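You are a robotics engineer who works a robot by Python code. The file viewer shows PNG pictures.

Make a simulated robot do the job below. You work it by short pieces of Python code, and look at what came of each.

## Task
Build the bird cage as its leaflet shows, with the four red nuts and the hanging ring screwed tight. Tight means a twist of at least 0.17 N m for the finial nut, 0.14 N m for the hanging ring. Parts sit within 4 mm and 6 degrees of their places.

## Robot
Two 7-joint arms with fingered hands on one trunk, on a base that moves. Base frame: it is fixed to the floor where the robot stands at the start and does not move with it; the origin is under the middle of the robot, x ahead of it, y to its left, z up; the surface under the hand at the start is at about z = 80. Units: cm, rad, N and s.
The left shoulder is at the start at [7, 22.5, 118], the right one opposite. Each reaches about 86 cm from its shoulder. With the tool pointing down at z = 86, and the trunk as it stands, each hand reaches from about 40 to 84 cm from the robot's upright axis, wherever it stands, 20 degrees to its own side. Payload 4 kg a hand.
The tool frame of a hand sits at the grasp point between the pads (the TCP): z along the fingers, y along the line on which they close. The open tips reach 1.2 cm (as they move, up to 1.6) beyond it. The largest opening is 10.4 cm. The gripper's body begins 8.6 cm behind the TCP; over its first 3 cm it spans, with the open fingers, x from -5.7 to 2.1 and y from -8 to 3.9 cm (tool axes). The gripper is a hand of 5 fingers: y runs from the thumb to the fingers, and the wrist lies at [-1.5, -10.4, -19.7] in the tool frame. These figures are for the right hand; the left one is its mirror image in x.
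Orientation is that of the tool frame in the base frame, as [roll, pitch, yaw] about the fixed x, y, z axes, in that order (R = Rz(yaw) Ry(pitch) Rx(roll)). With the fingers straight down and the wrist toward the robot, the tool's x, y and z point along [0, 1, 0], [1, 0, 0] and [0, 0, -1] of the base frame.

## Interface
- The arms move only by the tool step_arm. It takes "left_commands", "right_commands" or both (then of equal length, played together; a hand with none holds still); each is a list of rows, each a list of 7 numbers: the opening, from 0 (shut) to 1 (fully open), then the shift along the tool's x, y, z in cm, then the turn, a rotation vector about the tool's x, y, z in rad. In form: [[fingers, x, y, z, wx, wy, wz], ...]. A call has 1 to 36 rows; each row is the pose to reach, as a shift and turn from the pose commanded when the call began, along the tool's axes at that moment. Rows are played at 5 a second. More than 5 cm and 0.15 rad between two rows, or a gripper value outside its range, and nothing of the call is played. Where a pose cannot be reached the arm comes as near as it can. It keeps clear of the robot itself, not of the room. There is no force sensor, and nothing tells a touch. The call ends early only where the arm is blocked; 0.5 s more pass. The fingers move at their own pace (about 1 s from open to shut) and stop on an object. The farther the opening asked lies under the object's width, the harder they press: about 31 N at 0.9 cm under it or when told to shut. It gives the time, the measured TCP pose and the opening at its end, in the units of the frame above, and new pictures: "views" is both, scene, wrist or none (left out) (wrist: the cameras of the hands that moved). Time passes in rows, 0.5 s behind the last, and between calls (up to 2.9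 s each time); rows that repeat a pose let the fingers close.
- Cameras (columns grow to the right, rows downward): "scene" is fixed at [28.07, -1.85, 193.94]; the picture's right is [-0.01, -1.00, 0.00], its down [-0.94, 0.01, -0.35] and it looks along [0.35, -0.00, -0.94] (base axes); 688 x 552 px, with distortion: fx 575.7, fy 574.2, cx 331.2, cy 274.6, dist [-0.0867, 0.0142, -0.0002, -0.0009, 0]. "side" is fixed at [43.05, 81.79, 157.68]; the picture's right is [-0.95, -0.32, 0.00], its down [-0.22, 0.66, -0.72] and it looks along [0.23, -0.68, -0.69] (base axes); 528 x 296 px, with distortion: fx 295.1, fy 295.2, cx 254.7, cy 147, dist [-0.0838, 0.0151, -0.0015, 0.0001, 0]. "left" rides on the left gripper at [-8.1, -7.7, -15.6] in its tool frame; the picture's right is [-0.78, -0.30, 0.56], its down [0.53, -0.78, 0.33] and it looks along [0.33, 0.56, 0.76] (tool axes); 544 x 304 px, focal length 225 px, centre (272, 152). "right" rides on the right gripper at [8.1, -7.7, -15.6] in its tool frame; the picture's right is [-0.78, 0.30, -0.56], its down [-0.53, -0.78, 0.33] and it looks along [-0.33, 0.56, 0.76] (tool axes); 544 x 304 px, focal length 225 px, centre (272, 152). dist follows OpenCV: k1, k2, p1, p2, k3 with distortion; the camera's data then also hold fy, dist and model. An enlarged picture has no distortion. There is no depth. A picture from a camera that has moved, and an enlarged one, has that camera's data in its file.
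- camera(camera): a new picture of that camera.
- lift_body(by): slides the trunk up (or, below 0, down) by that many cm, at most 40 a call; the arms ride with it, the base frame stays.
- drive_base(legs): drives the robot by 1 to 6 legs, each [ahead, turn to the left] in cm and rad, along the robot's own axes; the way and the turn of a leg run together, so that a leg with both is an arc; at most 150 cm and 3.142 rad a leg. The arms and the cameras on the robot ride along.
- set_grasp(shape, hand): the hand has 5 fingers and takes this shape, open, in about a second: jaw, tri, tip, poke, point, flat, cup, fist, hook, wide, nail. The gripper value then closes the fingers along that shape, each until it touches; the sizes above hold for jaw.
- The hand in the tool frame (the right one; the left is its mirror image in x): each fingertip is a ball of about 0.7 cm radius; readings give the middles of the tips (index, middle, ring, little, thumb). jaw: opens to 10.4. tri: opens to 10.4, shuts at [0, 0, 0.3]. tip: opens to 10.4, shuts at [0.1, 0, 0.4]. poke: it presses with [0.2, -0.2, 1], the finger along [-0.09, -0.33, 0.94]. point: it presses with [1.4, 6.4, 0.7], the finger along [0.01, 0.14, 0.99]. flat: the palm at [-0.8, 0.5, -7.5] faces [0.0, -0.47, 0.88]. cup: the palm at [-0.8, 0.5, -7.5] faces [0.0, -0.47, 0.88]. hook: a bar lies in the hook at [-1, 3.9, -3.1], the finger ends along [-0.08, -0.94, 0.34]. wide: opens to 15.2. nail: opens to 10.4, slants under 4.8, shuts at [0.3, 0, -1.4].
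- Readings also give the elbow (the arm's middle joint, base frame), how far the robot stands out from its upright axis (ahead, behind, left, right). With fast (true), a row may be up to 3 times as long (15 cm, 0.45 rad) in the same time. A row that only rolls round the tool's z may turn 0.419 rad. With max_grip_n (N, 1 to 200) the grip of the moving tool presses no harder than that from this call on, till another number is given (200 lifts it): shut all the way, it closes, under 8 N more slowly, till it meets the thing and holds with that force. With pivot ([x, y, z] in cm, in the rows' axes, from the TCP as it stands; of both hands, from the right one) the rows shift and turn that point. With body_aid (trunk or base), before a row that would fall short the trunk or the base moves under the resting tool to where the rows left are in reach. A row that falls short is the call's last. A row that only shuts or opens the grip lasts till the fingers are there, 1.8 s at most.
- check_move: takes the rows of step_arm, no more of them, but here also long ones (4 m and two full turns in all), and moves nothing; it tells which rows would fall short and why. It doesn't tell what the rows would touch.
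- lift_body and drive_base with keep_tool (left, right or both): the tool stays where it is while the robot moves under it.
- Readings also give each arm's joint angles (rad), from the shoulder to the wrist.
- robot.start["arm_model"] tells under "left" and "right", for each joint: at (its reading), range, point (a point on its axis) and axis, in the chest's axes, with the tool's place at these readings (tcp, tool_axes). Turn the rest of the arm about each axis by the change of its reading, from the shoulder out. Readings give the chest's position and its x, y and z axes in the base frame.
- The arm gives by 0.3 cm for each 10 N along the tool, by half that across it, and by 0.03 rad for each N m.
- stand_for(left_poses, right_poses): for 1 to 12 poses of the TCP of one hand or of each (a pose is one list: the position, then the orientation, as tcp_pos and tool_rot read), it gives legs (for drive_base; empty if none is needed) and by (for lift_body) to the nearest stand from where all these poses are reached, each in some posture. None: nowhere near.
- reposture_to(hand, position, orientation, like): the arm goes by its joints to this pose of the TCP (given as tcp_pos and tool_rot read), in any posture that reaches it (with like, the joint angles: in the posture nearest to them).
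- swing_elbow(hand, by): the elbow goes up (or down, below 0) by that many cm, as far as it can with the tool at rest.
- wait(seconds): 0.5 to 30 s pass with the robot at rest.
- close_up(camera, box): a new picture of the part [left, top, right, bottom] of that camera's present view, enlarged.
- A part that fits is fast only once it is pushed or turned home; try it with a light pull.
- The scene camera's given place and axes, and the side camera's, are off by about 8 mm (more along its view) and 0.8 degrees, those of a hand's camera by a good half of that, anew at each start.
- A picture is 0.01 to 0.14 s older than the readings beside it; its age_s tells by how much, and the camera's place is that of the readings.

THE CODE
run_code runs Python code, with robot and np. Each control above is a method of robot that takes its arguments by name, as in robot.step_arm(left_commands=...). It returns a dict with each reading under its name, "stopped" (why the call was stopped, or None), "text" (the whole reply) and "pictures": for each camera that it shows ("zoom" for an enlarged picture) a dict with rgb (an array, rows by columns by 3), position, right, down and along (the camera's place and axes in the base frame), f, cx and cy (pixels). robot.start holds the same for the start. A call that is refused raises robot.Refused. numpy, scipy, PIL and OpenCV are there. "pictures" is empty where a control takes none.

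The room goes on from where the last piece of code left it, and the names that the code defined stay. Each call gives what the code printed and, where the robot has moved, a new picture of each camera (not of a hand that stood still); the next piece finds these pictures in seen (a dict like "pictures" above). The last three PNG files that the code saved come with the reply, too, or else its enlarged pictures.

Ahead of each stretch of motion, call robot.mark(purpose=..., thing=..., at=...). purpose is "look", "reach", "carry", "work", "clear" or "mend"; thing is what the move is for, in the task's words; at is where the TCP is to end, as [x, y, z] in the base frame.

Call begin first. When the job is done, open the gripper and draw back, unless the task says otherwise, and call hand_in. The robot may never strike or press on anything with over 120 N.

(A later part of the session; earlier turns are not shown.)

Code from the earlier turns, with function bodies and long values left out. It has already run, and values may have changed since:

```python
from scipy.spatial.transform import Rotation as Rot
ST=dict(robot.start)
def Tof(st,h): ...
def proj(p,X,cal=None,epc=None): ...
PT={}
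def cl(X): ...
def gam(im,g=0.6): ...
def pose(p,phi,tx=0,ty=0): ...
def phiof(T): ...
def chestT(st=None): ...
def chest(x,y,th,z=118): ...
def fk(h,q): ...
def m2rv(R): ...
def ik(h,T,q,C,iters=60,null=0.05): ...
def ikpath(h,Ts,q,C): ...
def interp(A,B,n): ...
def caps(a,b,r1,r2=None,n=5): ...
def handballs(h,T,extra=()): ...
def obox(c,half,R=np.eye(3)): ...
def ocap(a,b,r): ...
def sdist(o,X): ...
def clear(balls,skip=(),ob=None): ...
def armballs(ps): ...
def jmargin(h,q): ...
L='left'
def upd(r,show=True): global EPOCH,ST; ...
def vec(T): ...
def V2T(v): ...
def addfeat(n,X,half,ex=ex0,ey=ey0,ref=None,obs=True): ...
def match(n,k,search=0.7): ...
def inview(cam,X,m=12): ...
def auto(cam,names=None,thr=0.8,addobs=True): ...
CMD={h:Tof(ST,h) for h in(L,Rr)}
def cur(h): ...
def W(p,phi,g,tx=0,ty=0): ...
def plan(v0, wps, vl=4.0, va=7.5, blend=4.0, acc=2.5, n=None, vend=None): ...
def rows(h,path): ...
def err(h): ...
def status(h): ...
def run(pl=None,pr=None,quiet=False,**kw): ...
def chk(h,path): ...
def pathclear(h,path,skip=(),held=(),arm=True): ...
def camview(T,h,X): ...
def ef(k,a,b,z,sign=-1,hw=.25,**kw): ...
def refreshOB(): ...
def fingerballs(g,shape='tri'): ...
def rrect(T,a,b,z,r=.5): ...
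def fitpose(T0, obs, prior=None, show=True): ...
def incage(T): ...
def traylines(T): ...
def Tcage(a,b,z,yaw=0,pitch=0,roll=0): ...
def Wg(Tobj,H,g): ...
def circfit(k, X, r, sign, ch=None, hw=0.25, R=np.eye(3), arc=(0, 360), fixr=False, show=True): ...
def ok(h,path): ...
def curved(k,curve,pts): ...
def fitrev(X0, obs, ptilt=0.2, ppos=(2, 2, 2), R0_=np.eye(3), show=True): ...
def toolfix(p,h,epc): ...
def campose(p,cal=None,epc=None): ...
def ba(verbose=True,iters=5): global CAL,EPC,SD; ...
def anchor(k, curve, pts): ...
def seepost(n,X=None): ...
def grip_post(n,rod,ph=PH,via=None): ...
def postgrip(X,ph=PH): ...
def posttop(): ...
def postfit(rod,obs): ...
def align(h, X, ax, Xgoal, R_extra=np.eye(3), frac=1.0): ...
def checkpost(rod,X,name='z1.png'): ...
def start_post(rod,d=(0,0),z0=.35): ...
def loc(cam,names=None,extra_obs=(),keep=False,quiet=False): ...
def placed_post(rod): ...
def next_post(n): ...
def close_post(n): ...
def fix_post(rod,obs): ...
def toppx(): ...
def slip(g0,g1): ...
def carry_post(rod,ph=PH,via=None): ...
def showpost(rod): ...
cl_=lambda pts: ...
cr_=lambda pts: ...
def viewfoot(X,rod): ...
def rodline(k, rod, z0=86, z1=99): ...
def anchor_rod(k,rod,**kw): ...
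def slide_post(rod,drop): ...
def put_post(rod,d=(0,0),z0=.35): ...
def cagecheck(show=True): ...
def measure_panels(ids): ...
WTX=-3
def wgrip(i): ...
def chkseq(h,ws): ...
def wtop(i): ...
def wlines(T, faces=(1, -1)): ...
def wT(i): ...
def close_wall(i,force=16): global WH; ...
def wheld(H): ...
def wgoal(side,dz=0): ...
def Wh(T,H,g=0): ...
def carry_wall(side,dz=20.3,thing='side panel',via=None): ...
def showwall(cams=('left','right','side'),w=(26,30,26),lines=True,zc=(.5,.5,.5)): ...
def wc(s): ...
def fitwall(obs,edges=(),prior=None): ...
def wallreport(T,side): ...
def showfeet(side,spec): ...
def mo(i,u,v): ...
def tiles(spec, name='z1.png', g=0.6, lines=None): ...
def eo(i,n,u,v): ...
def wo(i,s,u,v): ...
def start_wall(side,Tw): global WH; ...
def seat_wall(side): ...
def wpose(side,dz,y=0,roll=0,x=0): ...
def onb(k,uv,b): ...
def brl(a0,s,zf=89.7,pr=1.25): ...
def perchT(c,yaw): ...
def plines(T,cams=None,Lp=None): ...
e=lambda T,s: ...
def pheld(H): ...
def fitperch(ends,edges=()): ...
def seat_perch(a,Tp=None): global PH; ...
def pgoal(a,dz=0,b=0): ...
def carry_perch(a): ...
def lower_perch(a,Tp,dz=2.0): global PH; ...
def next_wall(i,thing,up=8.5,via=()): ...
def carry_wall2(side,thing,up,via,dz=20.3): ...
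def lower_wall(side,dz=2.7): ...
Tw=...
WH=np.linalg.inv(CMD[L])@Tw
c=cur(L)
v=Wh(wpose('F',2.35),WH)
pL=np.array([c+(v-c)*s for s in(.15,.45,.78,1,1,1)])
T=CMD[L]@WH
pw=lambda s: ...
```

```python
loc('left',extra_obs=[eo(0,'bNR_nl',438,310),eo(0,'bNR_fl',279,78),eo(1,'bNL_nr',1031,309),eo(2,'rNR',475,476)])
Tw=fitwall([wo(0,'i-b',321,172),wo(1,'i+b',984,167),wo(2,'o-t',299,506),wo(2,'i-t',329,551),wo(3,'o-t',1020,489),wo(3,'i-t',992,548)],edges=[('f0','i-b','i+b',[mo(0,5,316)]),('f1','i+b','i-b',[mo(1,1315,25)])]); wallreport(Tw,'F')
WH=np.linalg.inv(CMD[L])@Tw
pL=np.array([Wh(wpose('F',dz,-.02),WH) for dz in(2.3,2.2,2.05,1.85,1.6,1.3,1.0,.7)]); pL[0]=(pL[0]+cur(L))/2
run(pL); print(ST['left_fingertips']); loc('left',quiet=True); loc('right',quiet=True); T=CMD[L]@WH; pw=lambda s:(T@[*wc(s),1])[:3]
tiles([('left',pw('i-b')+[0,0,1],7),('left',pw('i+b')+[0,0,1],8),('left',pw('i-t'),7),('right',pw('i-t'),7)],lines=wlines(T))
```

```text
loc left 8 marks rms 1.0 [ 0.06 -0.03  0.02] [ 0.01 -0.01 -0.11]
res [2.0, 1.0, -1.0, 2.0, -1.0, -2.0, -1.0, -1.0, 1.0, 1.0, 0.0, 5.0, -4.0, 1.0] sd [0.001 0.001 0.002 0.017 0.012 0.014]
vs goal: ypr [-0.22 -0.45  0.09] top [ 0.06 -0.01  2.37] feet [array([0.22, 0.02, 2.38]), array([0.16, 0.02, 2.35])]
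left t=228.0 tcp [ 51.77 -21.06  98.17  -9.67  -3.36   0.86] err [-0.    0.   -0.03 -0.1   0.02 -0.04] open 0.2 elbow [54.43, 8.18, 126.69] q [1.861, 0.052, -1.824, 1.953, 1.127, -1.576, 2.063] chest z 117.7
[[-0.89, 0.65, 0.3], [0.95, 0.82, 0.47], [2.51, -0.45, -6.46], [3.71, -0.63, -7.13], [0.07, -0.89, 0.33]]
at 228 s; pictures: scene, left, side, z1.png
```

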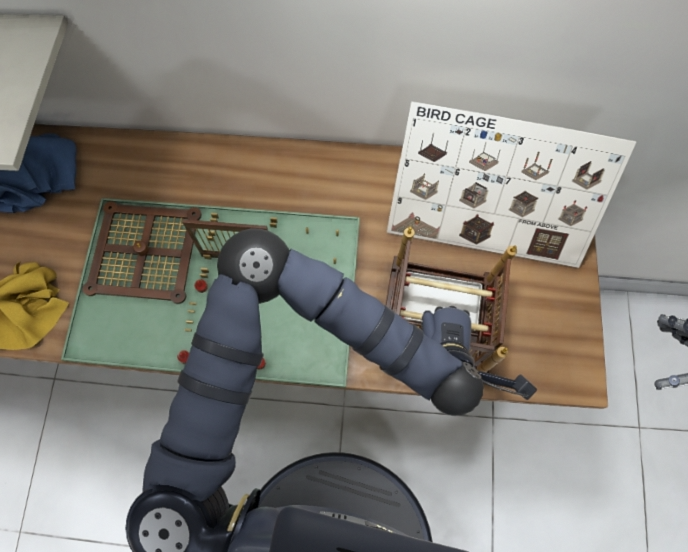

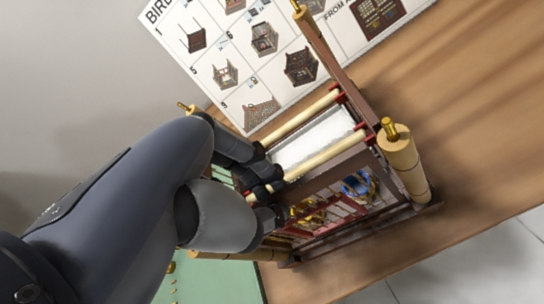

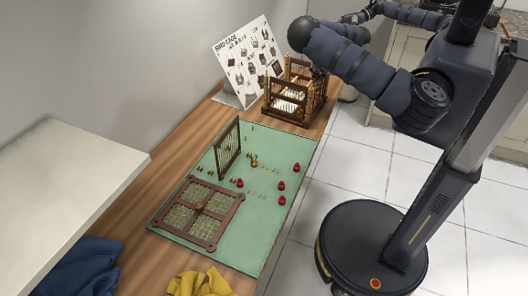

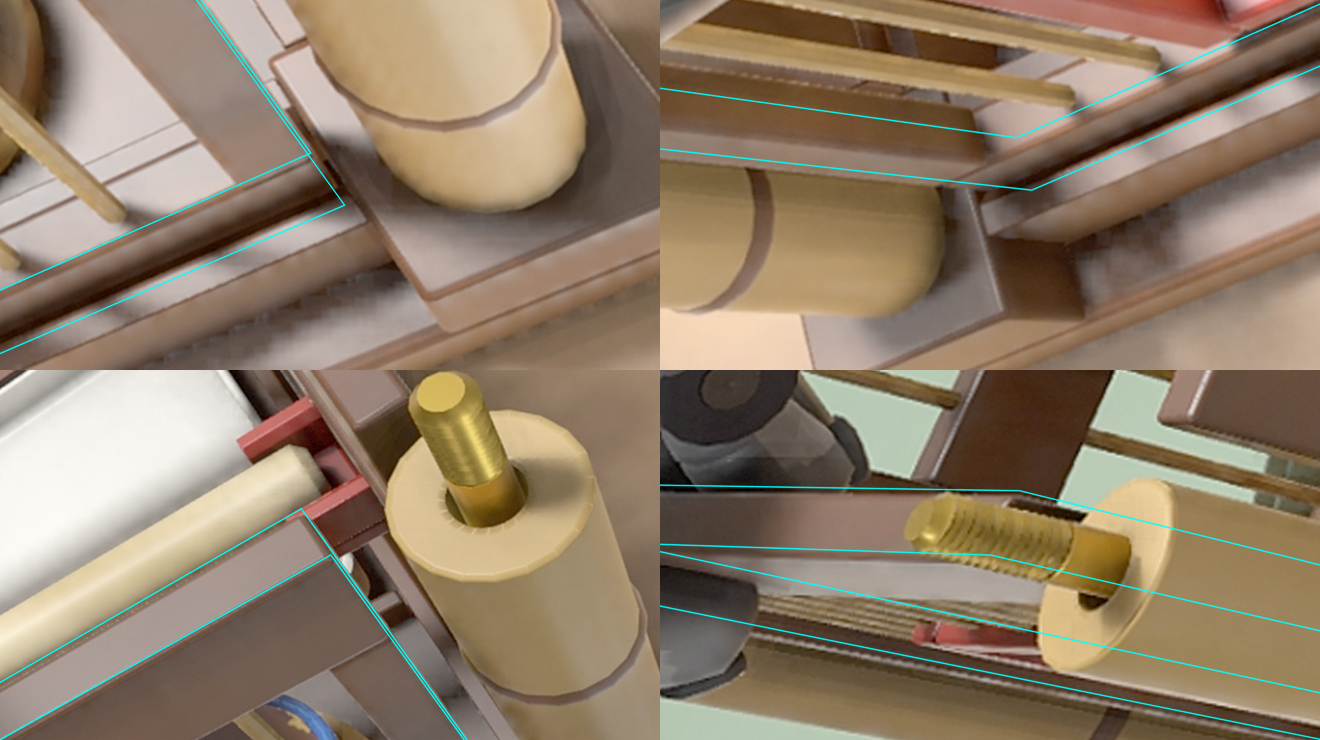

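```python
G,pw=seat_wall('F')
tiles([('left',pw('i-t'),7),('right',pw('i-t'),7),('right',pw('i+t'),8),('left',pw('i-b')+[0,0,1],7)],lines=wlines(G))
```

```text
left t=230.8 tcp [ 51.76 -20.97  97.51  -9.67  -3.36   0.86] err [-0.02  0.07  0.06 -0.1   0.02 -0.04] open 1.91 elbow [54.73, 8.08, 126.18] q [1.847, 0.051, -1.836, 1.955, 1.11, -1.573, 2.073] chest z 117.7
[[-0.8, 1.82, 0.47], [0.84, 1.64, 0.33], [2.46, -0.72, -5.54], [3.71, -0.81, -6.22], [-0.07, -1.7, 0.35]]
at 231 s; pictures: scene, left, side, z1.png
```

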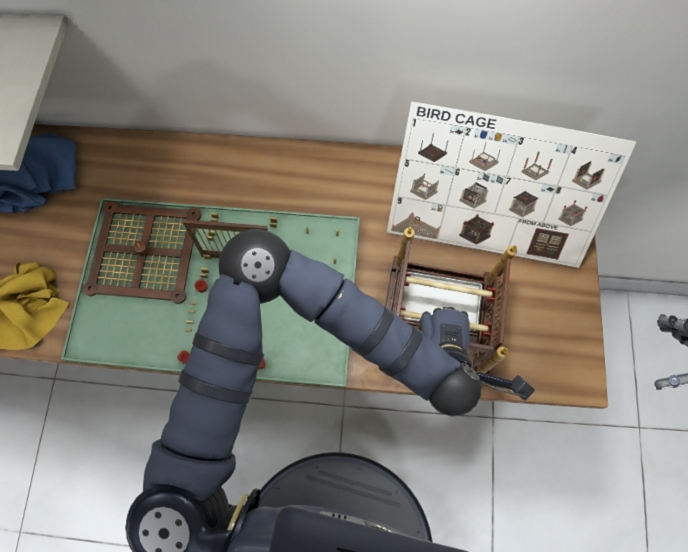

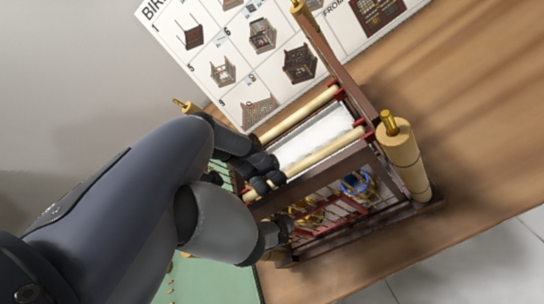

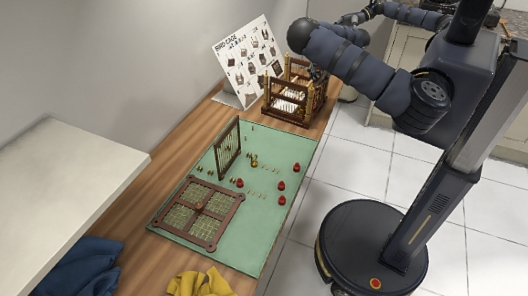

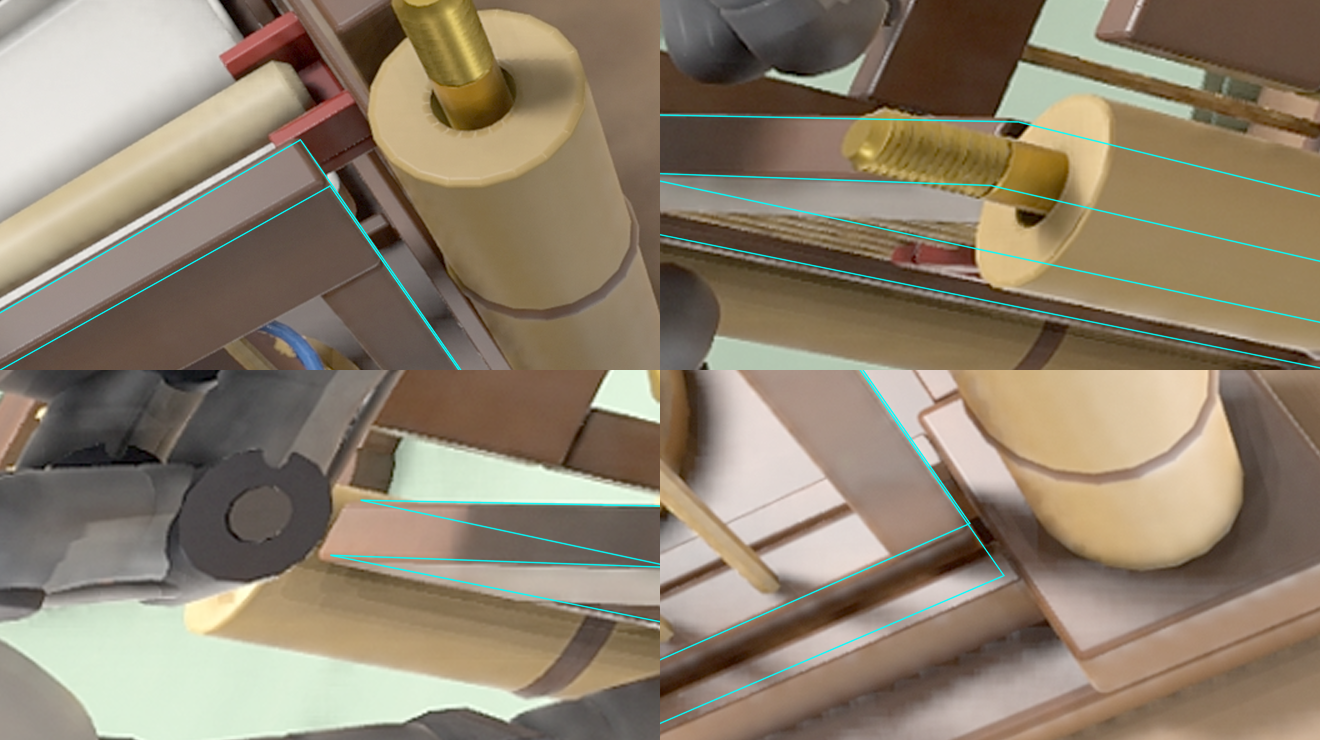

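```python
next_wall(2,'back panel',up=7.5,via=[W([64,-4,105],-8,.24,-3)])
```

```text
rows 15 hand (1.9, 'w2', 58, 14) arm (20.1, 'w2', 0, 14) held (99,)
left t=234.7 tcp [ 74.36  18.56 100.26  -5.66  -3.19  -0.17] err [-0.04  0.09 -0.   -0.19 -0.17 -0.11] open 2.29 elbow [42.9, 45.04, 120.77] q [1.92, 1.312, -1.922, 1.962, 1.075, -1.084, 0.995] chest z 117.69
at 235 s; pictures: scene, left, side, z1.png
```

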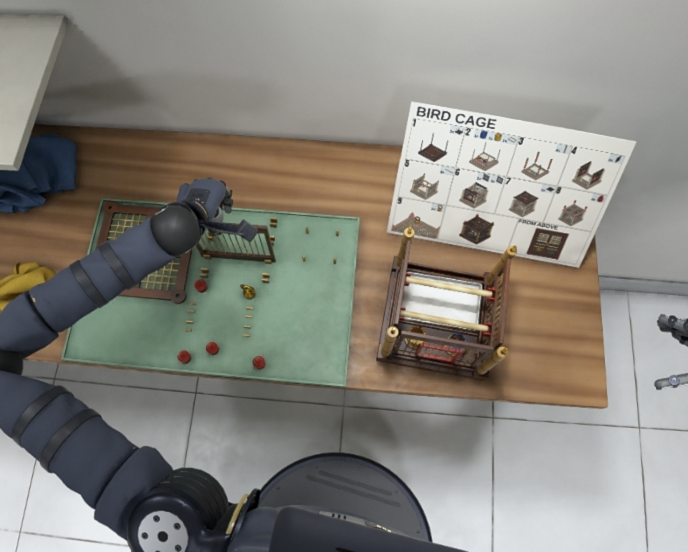

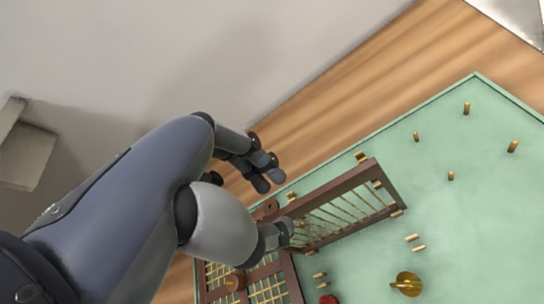

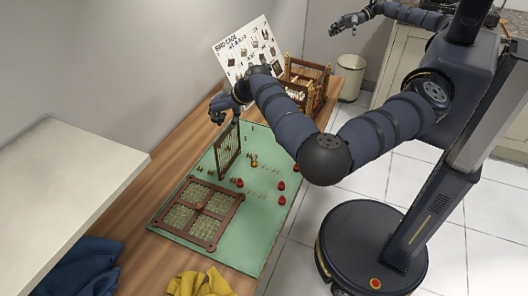

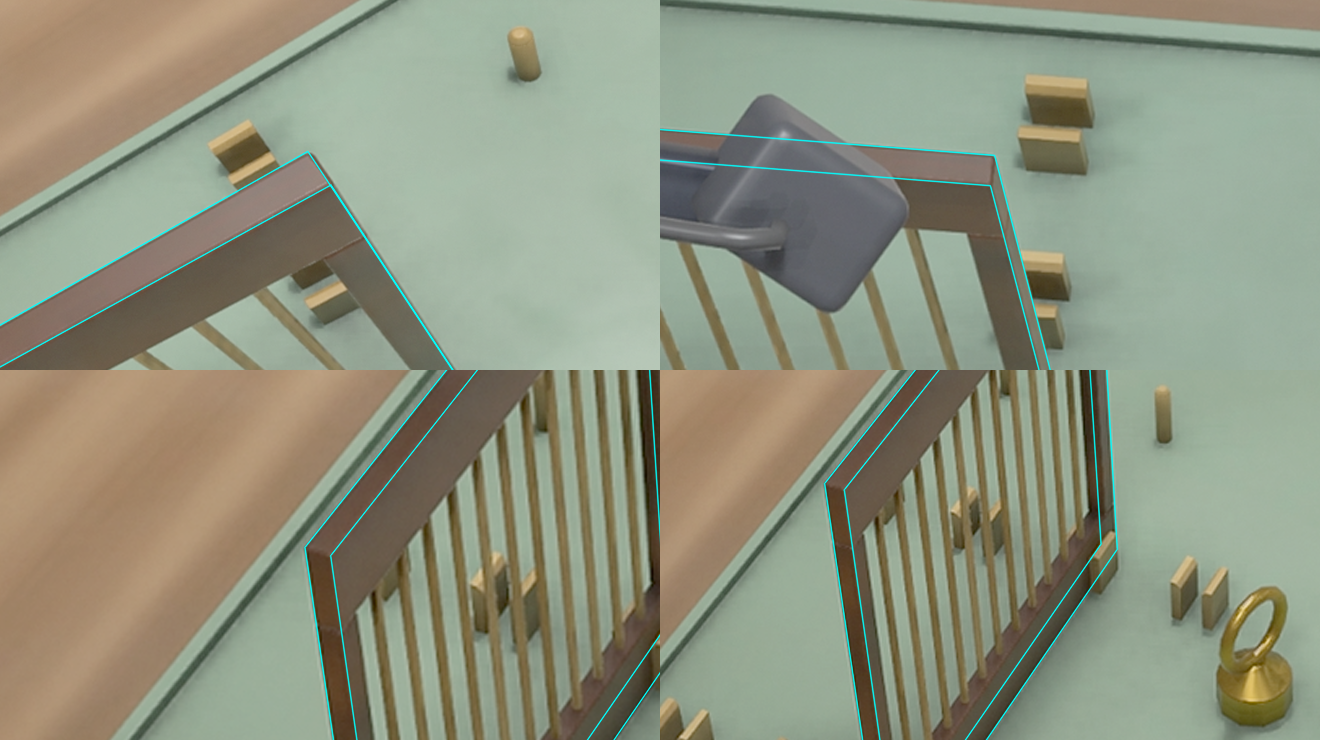

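```python
if close_wall(2):
    if carry_wall2('B','back panel',10,[W([73.3,3,118.5],-8,0,WTX)]):
        loc('left'); loc('right'); T=CMD[L]@WH; pw=lambda s:(T@[*wc(s),1])[:3]
        tiles([('left',pw('i-b'),7),('right',pw('i-b'),7),('right',pw('i+b'),9),('side',pw('i+b'),12),('left',pw('i-t'),7),('left',pw('i+b'),8)],lines=wlines(T))
```

```text
left t=237.5 tcp [74.42 18.44 97.   -5.55 -3.19 -0.17] err [ 0.02 -0.03 -0.06 -0.19 -0.17  0.  ] open 0.22 elbow [43.25, 44.93, 119.78] q [1.847, 1.311, -1.943, 1.962, 0.998, -1.021, 1.051] chest z 117.69
[[-0.91, 0.7, 0.42], [0.99, 0.74, 0.41], [2.51, -0.75, -5.95], [3.61, -0.73, -6.57], [0.01, -1.03, 0.28]]
rows 20 hand (16.8, 'rodFL', 32, 13) arm (29.8, 'rodNL', 4, 19) held (1.7, 'rodFL', 80, 17)
left t=242.7 tcp [ 69.6  -24.81 118.4  -11.62  -3.13  -0.11] err [-0.05 -0.05  0.04 -0.14 -0.1  -0.1 ] open 0.22 elbow [51.98, 9.14, 133.56] q [2.08, 0.058, -1.712, 1.173, 1.428, -1.415, 1.223] chest z 117.52
[[-0.78, 0.7, 0.43], [0.86, 0.71, 0.38], [2.51, -0.4, -6.6], [3.67, -0.59, -7.15], [0.09, -1.02, 0.28]]
loc left 6 marks rms 0.5 [-0.04  0.01  0.03] [-0.08  0.04  0.03]
loc right 10 marks rms 0.2 [-0.02  0.05 -0.02] [-0.02 -0.01 -0.01]
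at 243 s; pictures: scene, left, side, z1.png
```

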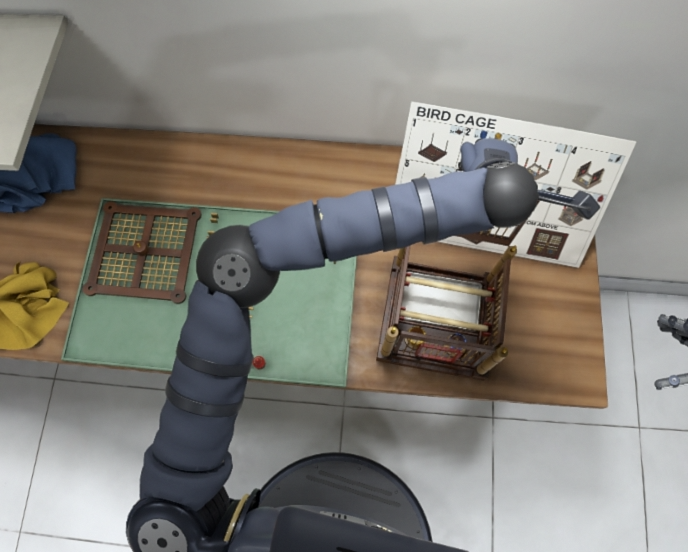

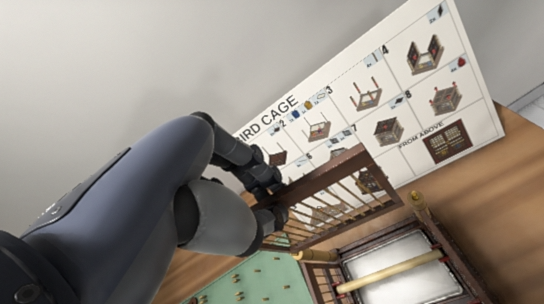

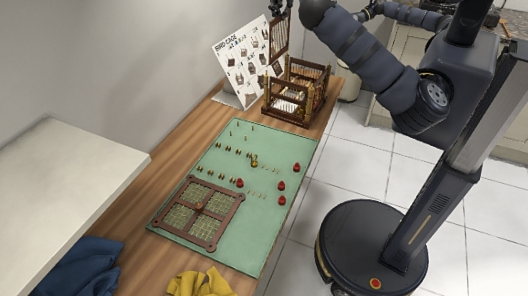

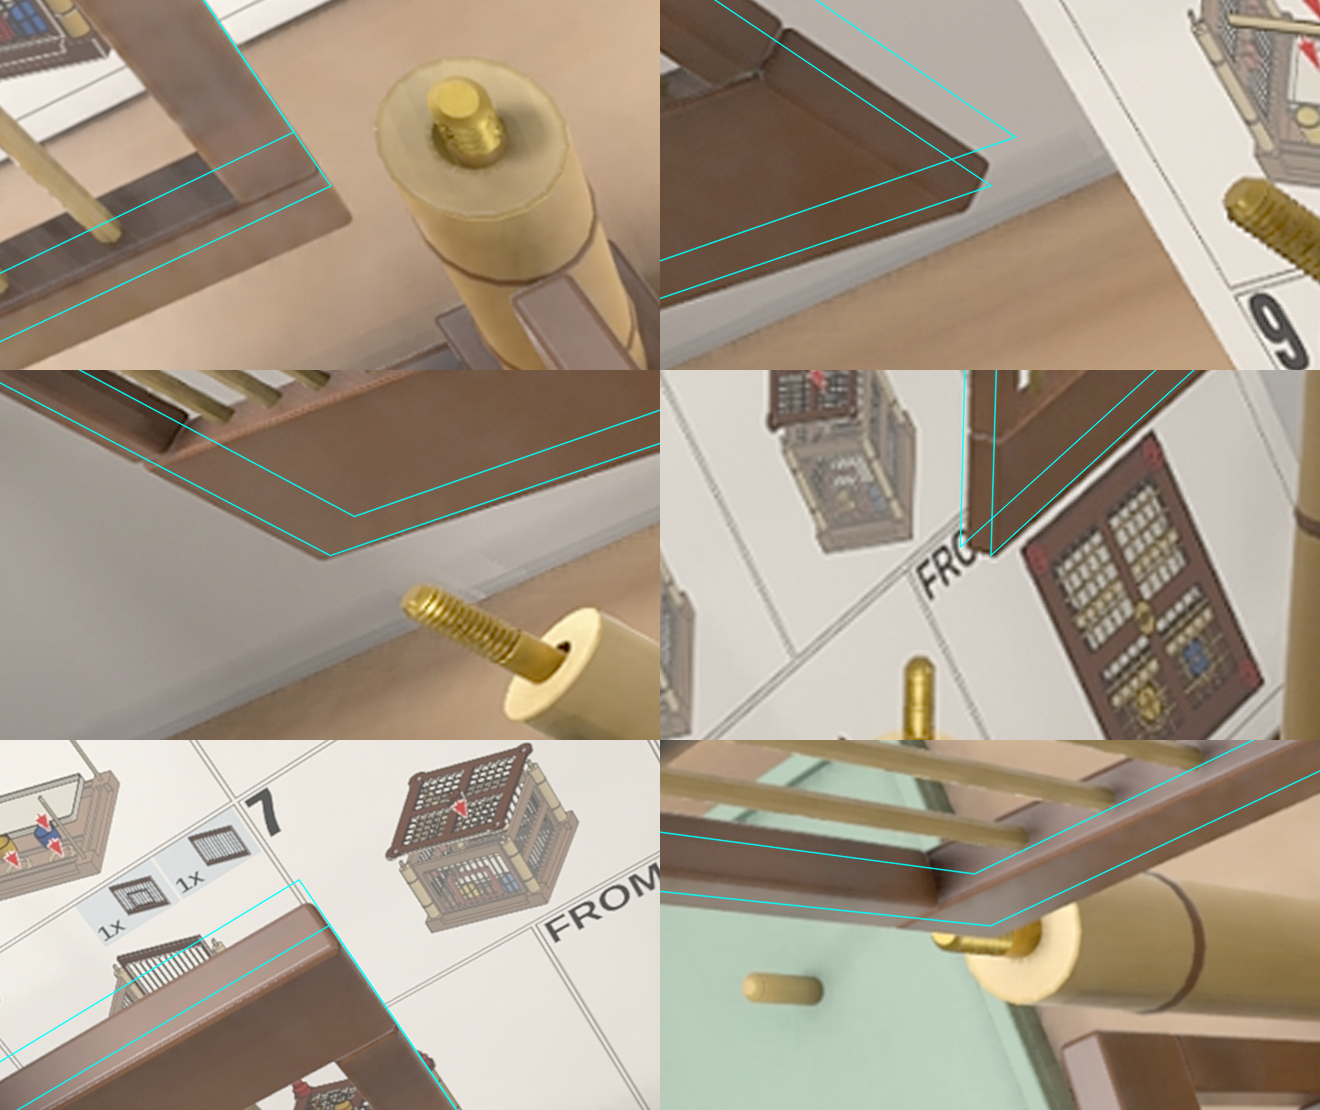

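```python
Tw=fitwall([wo(0,'i-b',353,219),wo(1,'i-b',967,211),wo(1,'o-b',992,161),wo(2,'i+b',322,560),wo(3,'i+b',995,557),wo(3,'o+b',966,549),wo(4,'i-t',341,946),wo(4,'o-t',313,902),wo(5,'i+b',995,937)]); wallreport(Tw,'B')
WH=np.linalg.inv(CMD[L])@Tw
if lower_wall('B',2.6):
    loc('left'); loc('right',quiet=True); T=CMD[L]@WH; pw=lambda s:(T@[*wc(s),1])[:3]
    tiles([('left',pw('i-b'),7),('left',pw('i+b'),8),('right',pw('i+t'),8),('side',pw('i+t'),12),('left',pw('i-t'),7),('right',pw('i-t'),7)],lines=wlines(T))
```

```text
res [1.0, -1.0, 1.0, 0.0, 2.0, 1.0, 0.0, 1.0, 2.0, -3.0, 1.0, -3.0, 0.0, 2.0, -3.0, -1.0, -3.0, -1.0] sd [0.001 0.001 0.001 0.017 0.011 0.01 ]
vs goal: ypr [-1.    0.21 -0.15] top [-0.2   0.03 20.81] feet [array([-0.13, -0.01, 20.79]), array([-0.4 , -0.01, 20.83])]
rows 13 hand (5.5, 'rodFL', 54, 12) arm (15.5, 'rodNL', 2, 12) held (0.6, 'PostFR', 8, 3)
left t=246.0 tcp [ 69.85 -24.81 100.07 -10.59  -3.01  -0.11] err [ 0.01  0.02 -0.08 -0.22  0.25 -0.07] open 0.22 elbow [54.9, 9.18, 125.73] q [1.841, 0.079, -1.89, 1.368, 1.182, -1.239, 1.532] chest z 117.39
[[-0.83, 0.71, 0.3], [0.86, 0.71, 0.38], [2.51, -0.4, -6.6], [3.67, -0.59, -7.15], [0.09, -1.02, 0.28]]
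loc left 4 marks rms 0.5 [ 0.04  0.05 -0.01] [ 0.03  0.04 -0.03]
at 246 s; pictures: scene, left, side, z1.png
```

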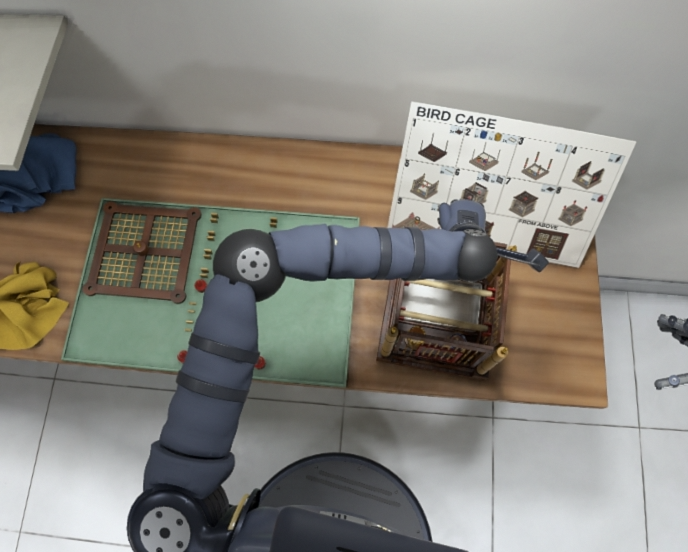

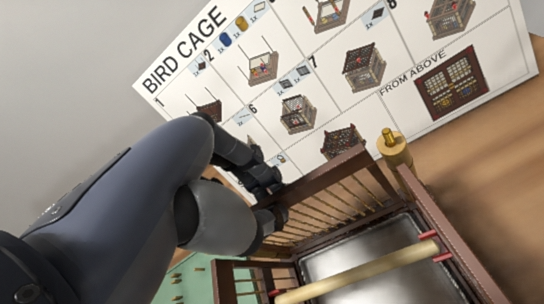

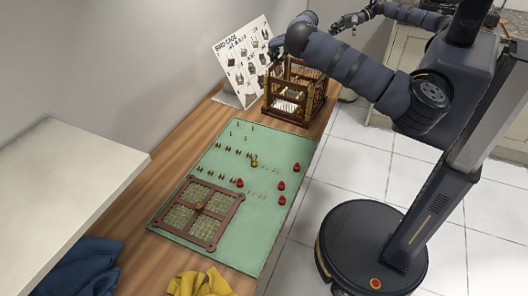

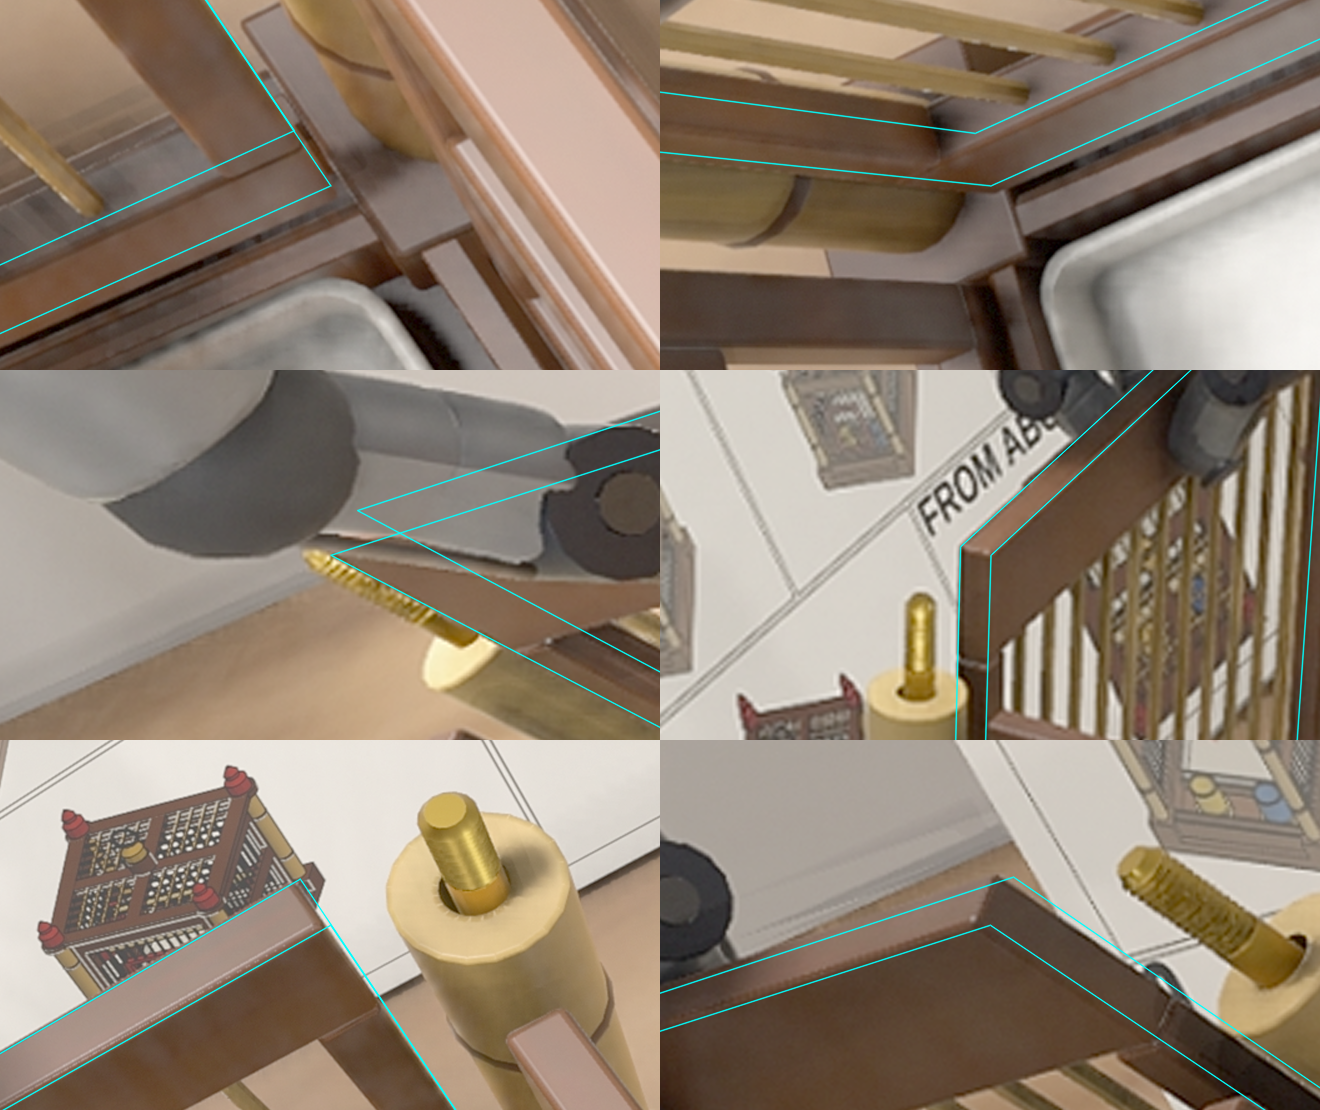

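```python
loc('left',extra_obs=[eo(0,'bFR_fl',242,26),eo(0,'bFR_nl',404,255),eo(1,'bFL_nr',1025,254),eo(4,'rFR',446,810)])
for o in [eo(0,'bFR_fl',242,26),eo(0,'bFR_nl',404,255),eo(1,'bFL_nr',1025,254),eo(4,'rFR',446,810),eo(5,'rFR',1133,866)]:
    print(o[0],(proj(o[0],o[1])-o[2]).round(1))
Tw=fitwall([wo(0,'i-b',335,198),wo(1,'i+b',998,191),wo(3,'i+t',992,556),wo(3,'o+t',963,548),wo(4,'o-t',295,880),wo(4,'i-t',324,924),wo(5,'o-t',998,876),wo(5,'i-t',975,924)],edges=[('f0','i-b','i+b',[mo(0,5,345)]),('f1','i+b','i-b',[mo(1,1315,47)]),('f0','i-b','i-t',[mo(0,205,5)])]); wallreport(Tw,'B')
pw=lambda s:(Tw@[*wc(s),1])[:3]
tiles([('left',pw('i-b'),4.5),('left',pw('i+b'),6)],lines=wlines(Tw),g=.45)
```

```text
loc left 8 marks rms 1.2 [-0.03 -0.05 -0.1 ] [ 0.    0.11 -0.08]
f0 [-1.3 -2.1]
f0 [-1.9  2.5]
f1 [1.7 1. ]
f4 [-0.1  0.5]
f5 [ 0.4 -0.2]
res [2.0, -4.0, -7.0, 4.0, -3.0, -0.0, -4.0, -1.0, -1.0, -1.0, 1.0, 2.0, 0.0, 1.0, -0.0, 1.0, -3.0, -3.0, -1.0] sd [0.001 0.001 0.002 0.016 0.008 0.012]
vs goal: ypr [-0.15  0.18 -0.26] top [-0.03  0.09  2.67] feet [array([-0.06,  0.01,  2.63]), array([-0.11,  0.01,  2.71])]
at 246 s; pictures: z1.png
```

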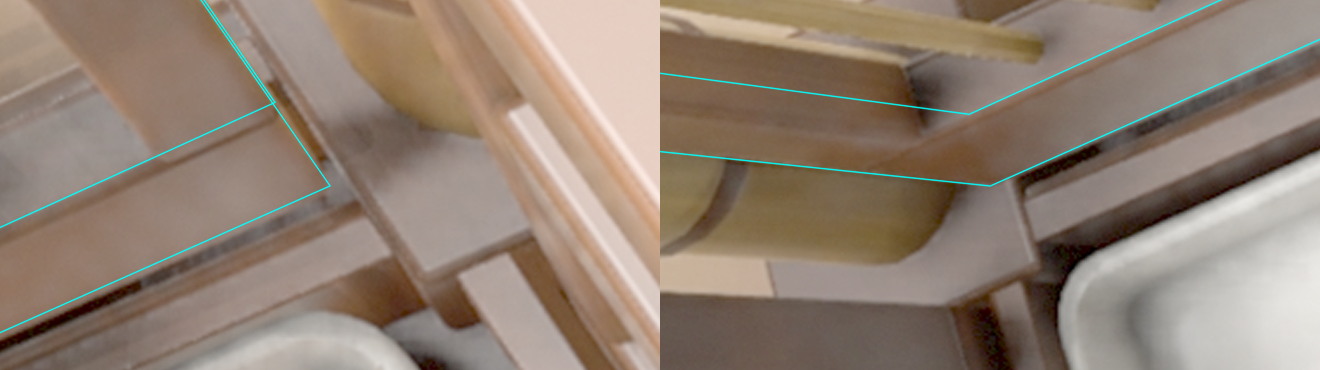

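```python
WH=np.linalg.inv(CMD[L])@Tw
pL=np.array([Wh(wpose('B',dz,0),WH) for dz in(2.55,2.35,2.1,1.85,1.6,1.3,1.0,.7)]); pL[0]=(pL[0]+cur(L))/2
run(pL); print(ST['left_fingertips']); loc('left',quiet=True); loc('right',quiet=True); T=CMD[L]@WH; pw=lambda s:(T@[*wc(s),1])[:3]
tiles([('left',pw('i-b')+[0,0,1],7),('left',pw('i+b')+[0,0,1],8),('side',pw('i+t'),12),('right',pw('i-t'),7)],lines=wlines(T))
```

```text
left t=248.1 tcp [ 69.8  -24.9   99.2  -10.47  -4.1    0.17] err [-0.06  0.02  1.02 -0.36 -0.65 -0.11] open 0.18 elbow [54.88, 8.59, 124.86] q [1.82, 0.07, -1.901, 1.365, 1.147, -1.236, 1.552] chest z 117.35
[[-0.91, 0.6, 0.4], [0.86, 0.71, 0.38], [2.51, -0.4, -6.6], [3.67, -0.59, -7.15], [0.21, -0.97, 0.19]]
at 248 s; pictures: scene, left, side, z1.png
```

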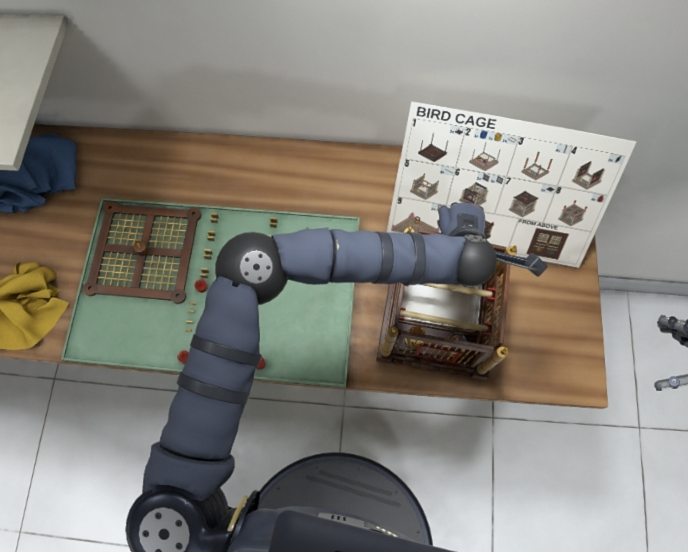

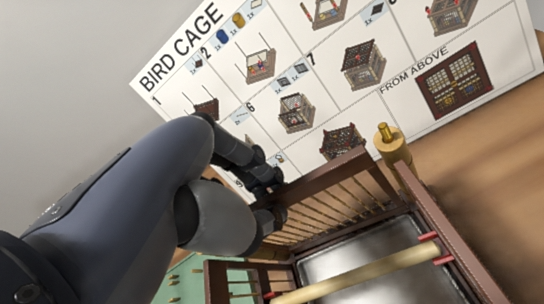

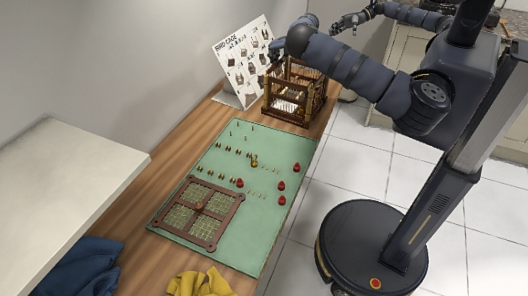

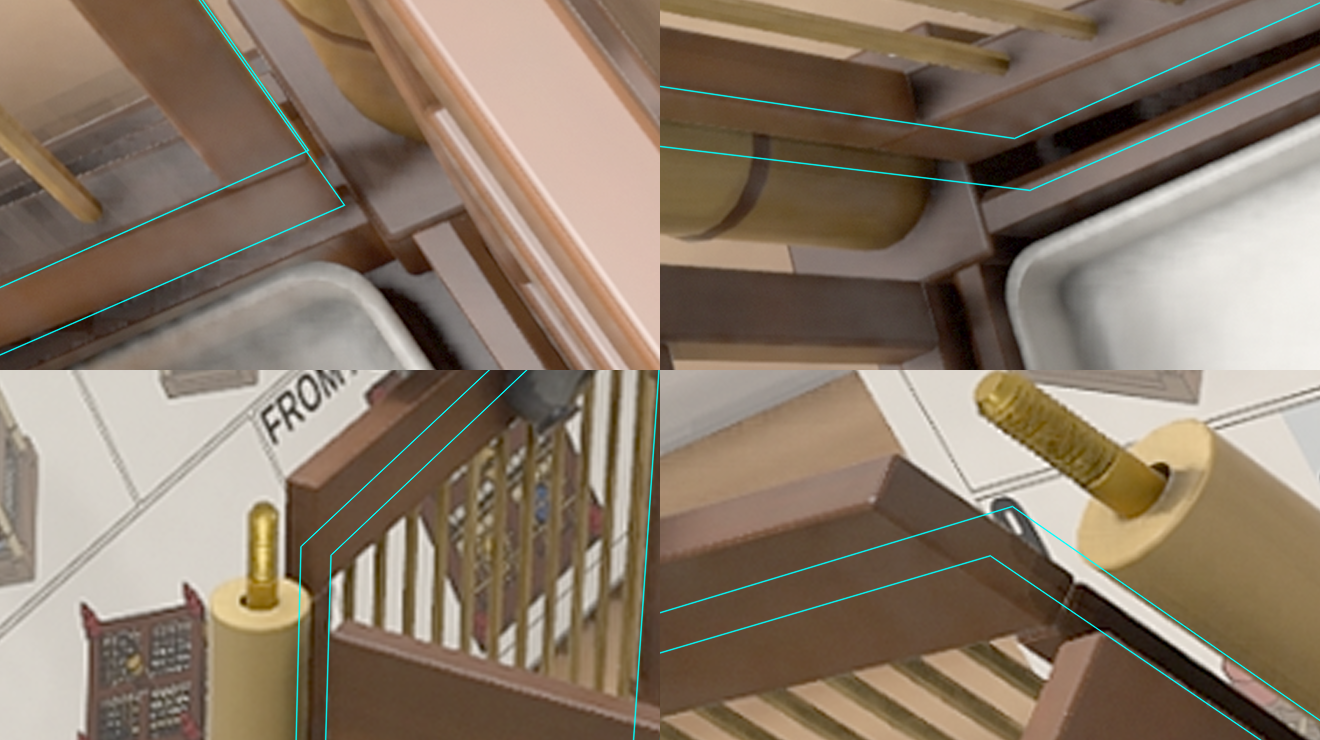

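```python
loc('left',extra_obs=[eo(0,'bFR_nl',390,238),eo(1,'bFL_nr',991,249)])
Tw=fitwall([wo(0,'i-b',328,197),wo(1,'i+b',968,165),wo(2,'i+t',316,492),wo(2,'o+t',287,481),wo(3,'o-t',897,456),wo(3,'i-t',874,502)],edges=[('f0','i-b','i+b',[mo(0,5,343)]),('f1','i+b','i-b',[mo(1,1315,8)]),('f0','i-b','i-t',[mo(0,190,3)])],prior=[.1,.1,.1,1,1,1]); wallreport(Tw,'B')
pw=lambda s:(Tw@[*wc(s),1])[:3]
print({s:np.round(cl(pw(s)),2) for s in ['i+b','i-b','o+b','o-b']}); print({n:np.round(cl(PT[n]),2) for n in PT if n.startswith('bF')})
tiles([('left',pw('i-b'),5),('left',pw('i+b'),6),('side',pw('i+b'),12),('right',pw('o-b'),8),('scene',pw('i+b'),10),('scene',pw('i-b'),10)],lines=wlines(Tw),g=.45)
```

```text
loc left 6 marks rms 0.6 [-0.05 -0.01 -0.08] [-0.03  0.01  0.1 ]
res [2.0, 2.0, -1.0, -3.0, 1.0, -1.0, 1.0, 1.0, 1.0, -3.0, -1.0, 1.0, -13.0, -13.0, 2.0] sd [0.001 0.001 0.001 0.015 0.011 0.012]
vs goal: ypr [-1.76 -0.04 -0.03] top [0.04 0.08 2.01] feet [array([0.29, 0.07, 2.  ]), array([-0.19,  0.08,  2.01])]
{'i+b': array([ 9.13,  8.04, 83.44]), 'i-b': array([ 8.64, -7.87, 83.44]), 'o+b': array([ 9.78,  8.02, 83.44]), 'o-b': array([ 9.29, -7.89, 83.44])}
{'bFL_fl': array([10.92, 10.93, 83.36]), 'bFL_fr': array([10.94,  8.11, 83.36]), 'bFL_nl': array([ 8.12, 10.91, 83.36]), 'bFL_nr': array([ 8.12,  8.1 , 83.36]), 'bFR_fl': array([10.92, -8.09, 83.36]), 'bFR_fr': array([ 10.95, -10.92,  83.36]), 'bFR_nl': array([ 8.09, -8.13, 83.37]), 'bFR_nr': array([  8.1 , -10.92,  83.36])}
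at 248 s; pictures: z1.png
```

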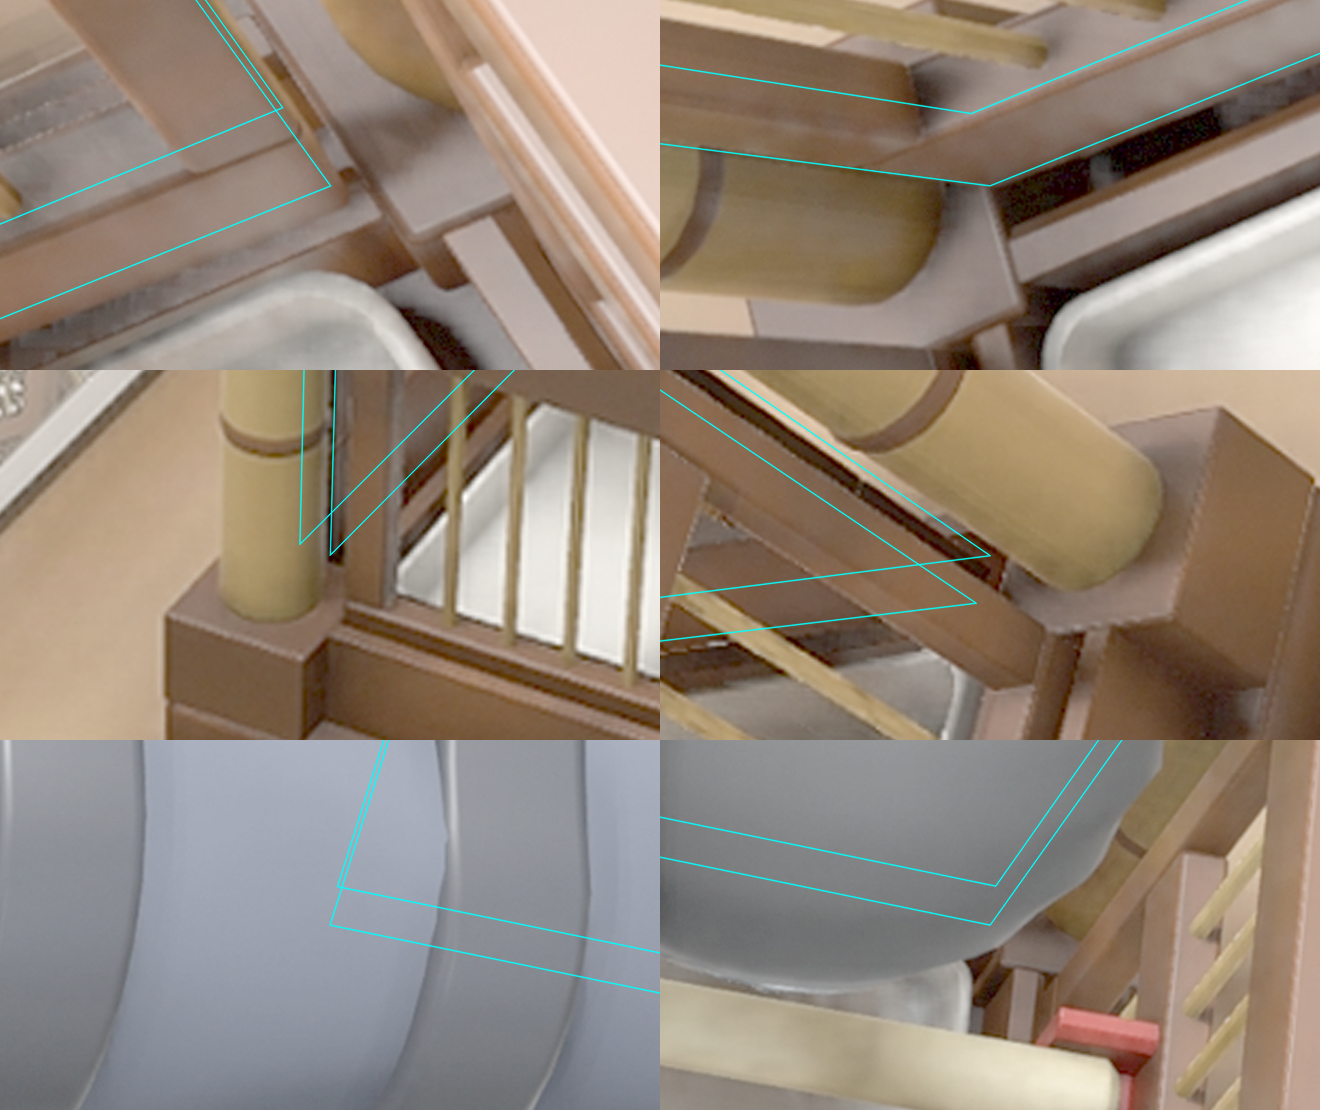

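```python
Tw=fitwall([wo(0,'i-b',350,204),wo(1,'i+b',991,186),('f1','i+b',mo(1,991,186))],edges=[('f0','i-b','i+b',[mo(0,5,345)]),('f1','i+b','i-b',[mo(1,1315,70)])],prior=[.1,.1,.1,1,1,1]) if 0 else Tw
# add the extra yaw seen at the right foot
D=np.eye(4); D[:3,:3]=Rot.from_euler('z',-.45,degrees=True).as_matrix(); Tw2=Tw@D; Tw2[:3,3]+=Tw[:3,0]*-.04; wallreport(Tw2,'B')
Ta=Tof(ST,L); Ta[:3,:3]=CMD[L][:3,:3]*0+Ta[:3,:3]; WH=np.linalg.inv(Ta)@Tw2
c=cur(L); v=Wh(wpose('B',2.35,-.02),WH); print(c,v)
u=c.copy(); u[2]+=.6; u2=c.copy(); u2[2]+=1.2; m=(u2+v)/2; m[2]=v[2]
robot.mark(purpose='mend',thing='back panel',at=list(map(float,v[:3]))); run(np.array([u,u2,m,v,v,v])); print(ST['left_fingertips'])
loc('left'); loc('right',quiet=True); T=CMD[L]@WH; pw=lambda s:(T@[*wc(s),1])[:3]
tiles([('left',pw('i-b'),5),('left',pw('i+b'),6),('side',pw('i+t'),10),('right',pw('i-t'),6),('left',pw('i-t'),6),('right',pw('o-b'),7)],lines=wlines(T),g=.5)
```

```text
vs goal: ypr [-2.21 -0.04 -0.03] top [-0.    0.08  2.01] feet [array([0.32, 0.07, 2.  ]), array([-0.3 ,  0.08,  2.01])]
[ 69.862 -24.917  98.179 -10.368  -3.398   0.405   0.   ] [ 69.789 -24.996  99.541  -8.266  -4.062   0.202   0.   ]
left t=249.7 tcp [ 69.82 -24.96  99.45  -8.24  -4.04   0.23] err [ 0.03  0.04 -0.09  0.03  0.01  0.03] open 0.22 elbow [55.01, 8.36, 125.51] q [1.827, 0.058, -1.908, 1.365, 1.152, -1.26, 1.597] chest z 117.71
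[[-0.91, 0.6, 0.4], [0.86, 0.71, 0.38], [2.51, -0.4, -6.6], [3.67, -0.59, -7.15], [0.2, -0.83, 0.21]]
loc left 3 marks rms 0.3 [0.04 0.14 0.05] [-0.1   0.13 -0.01]
at 250 s; pictures: scene, side, z1.png
```

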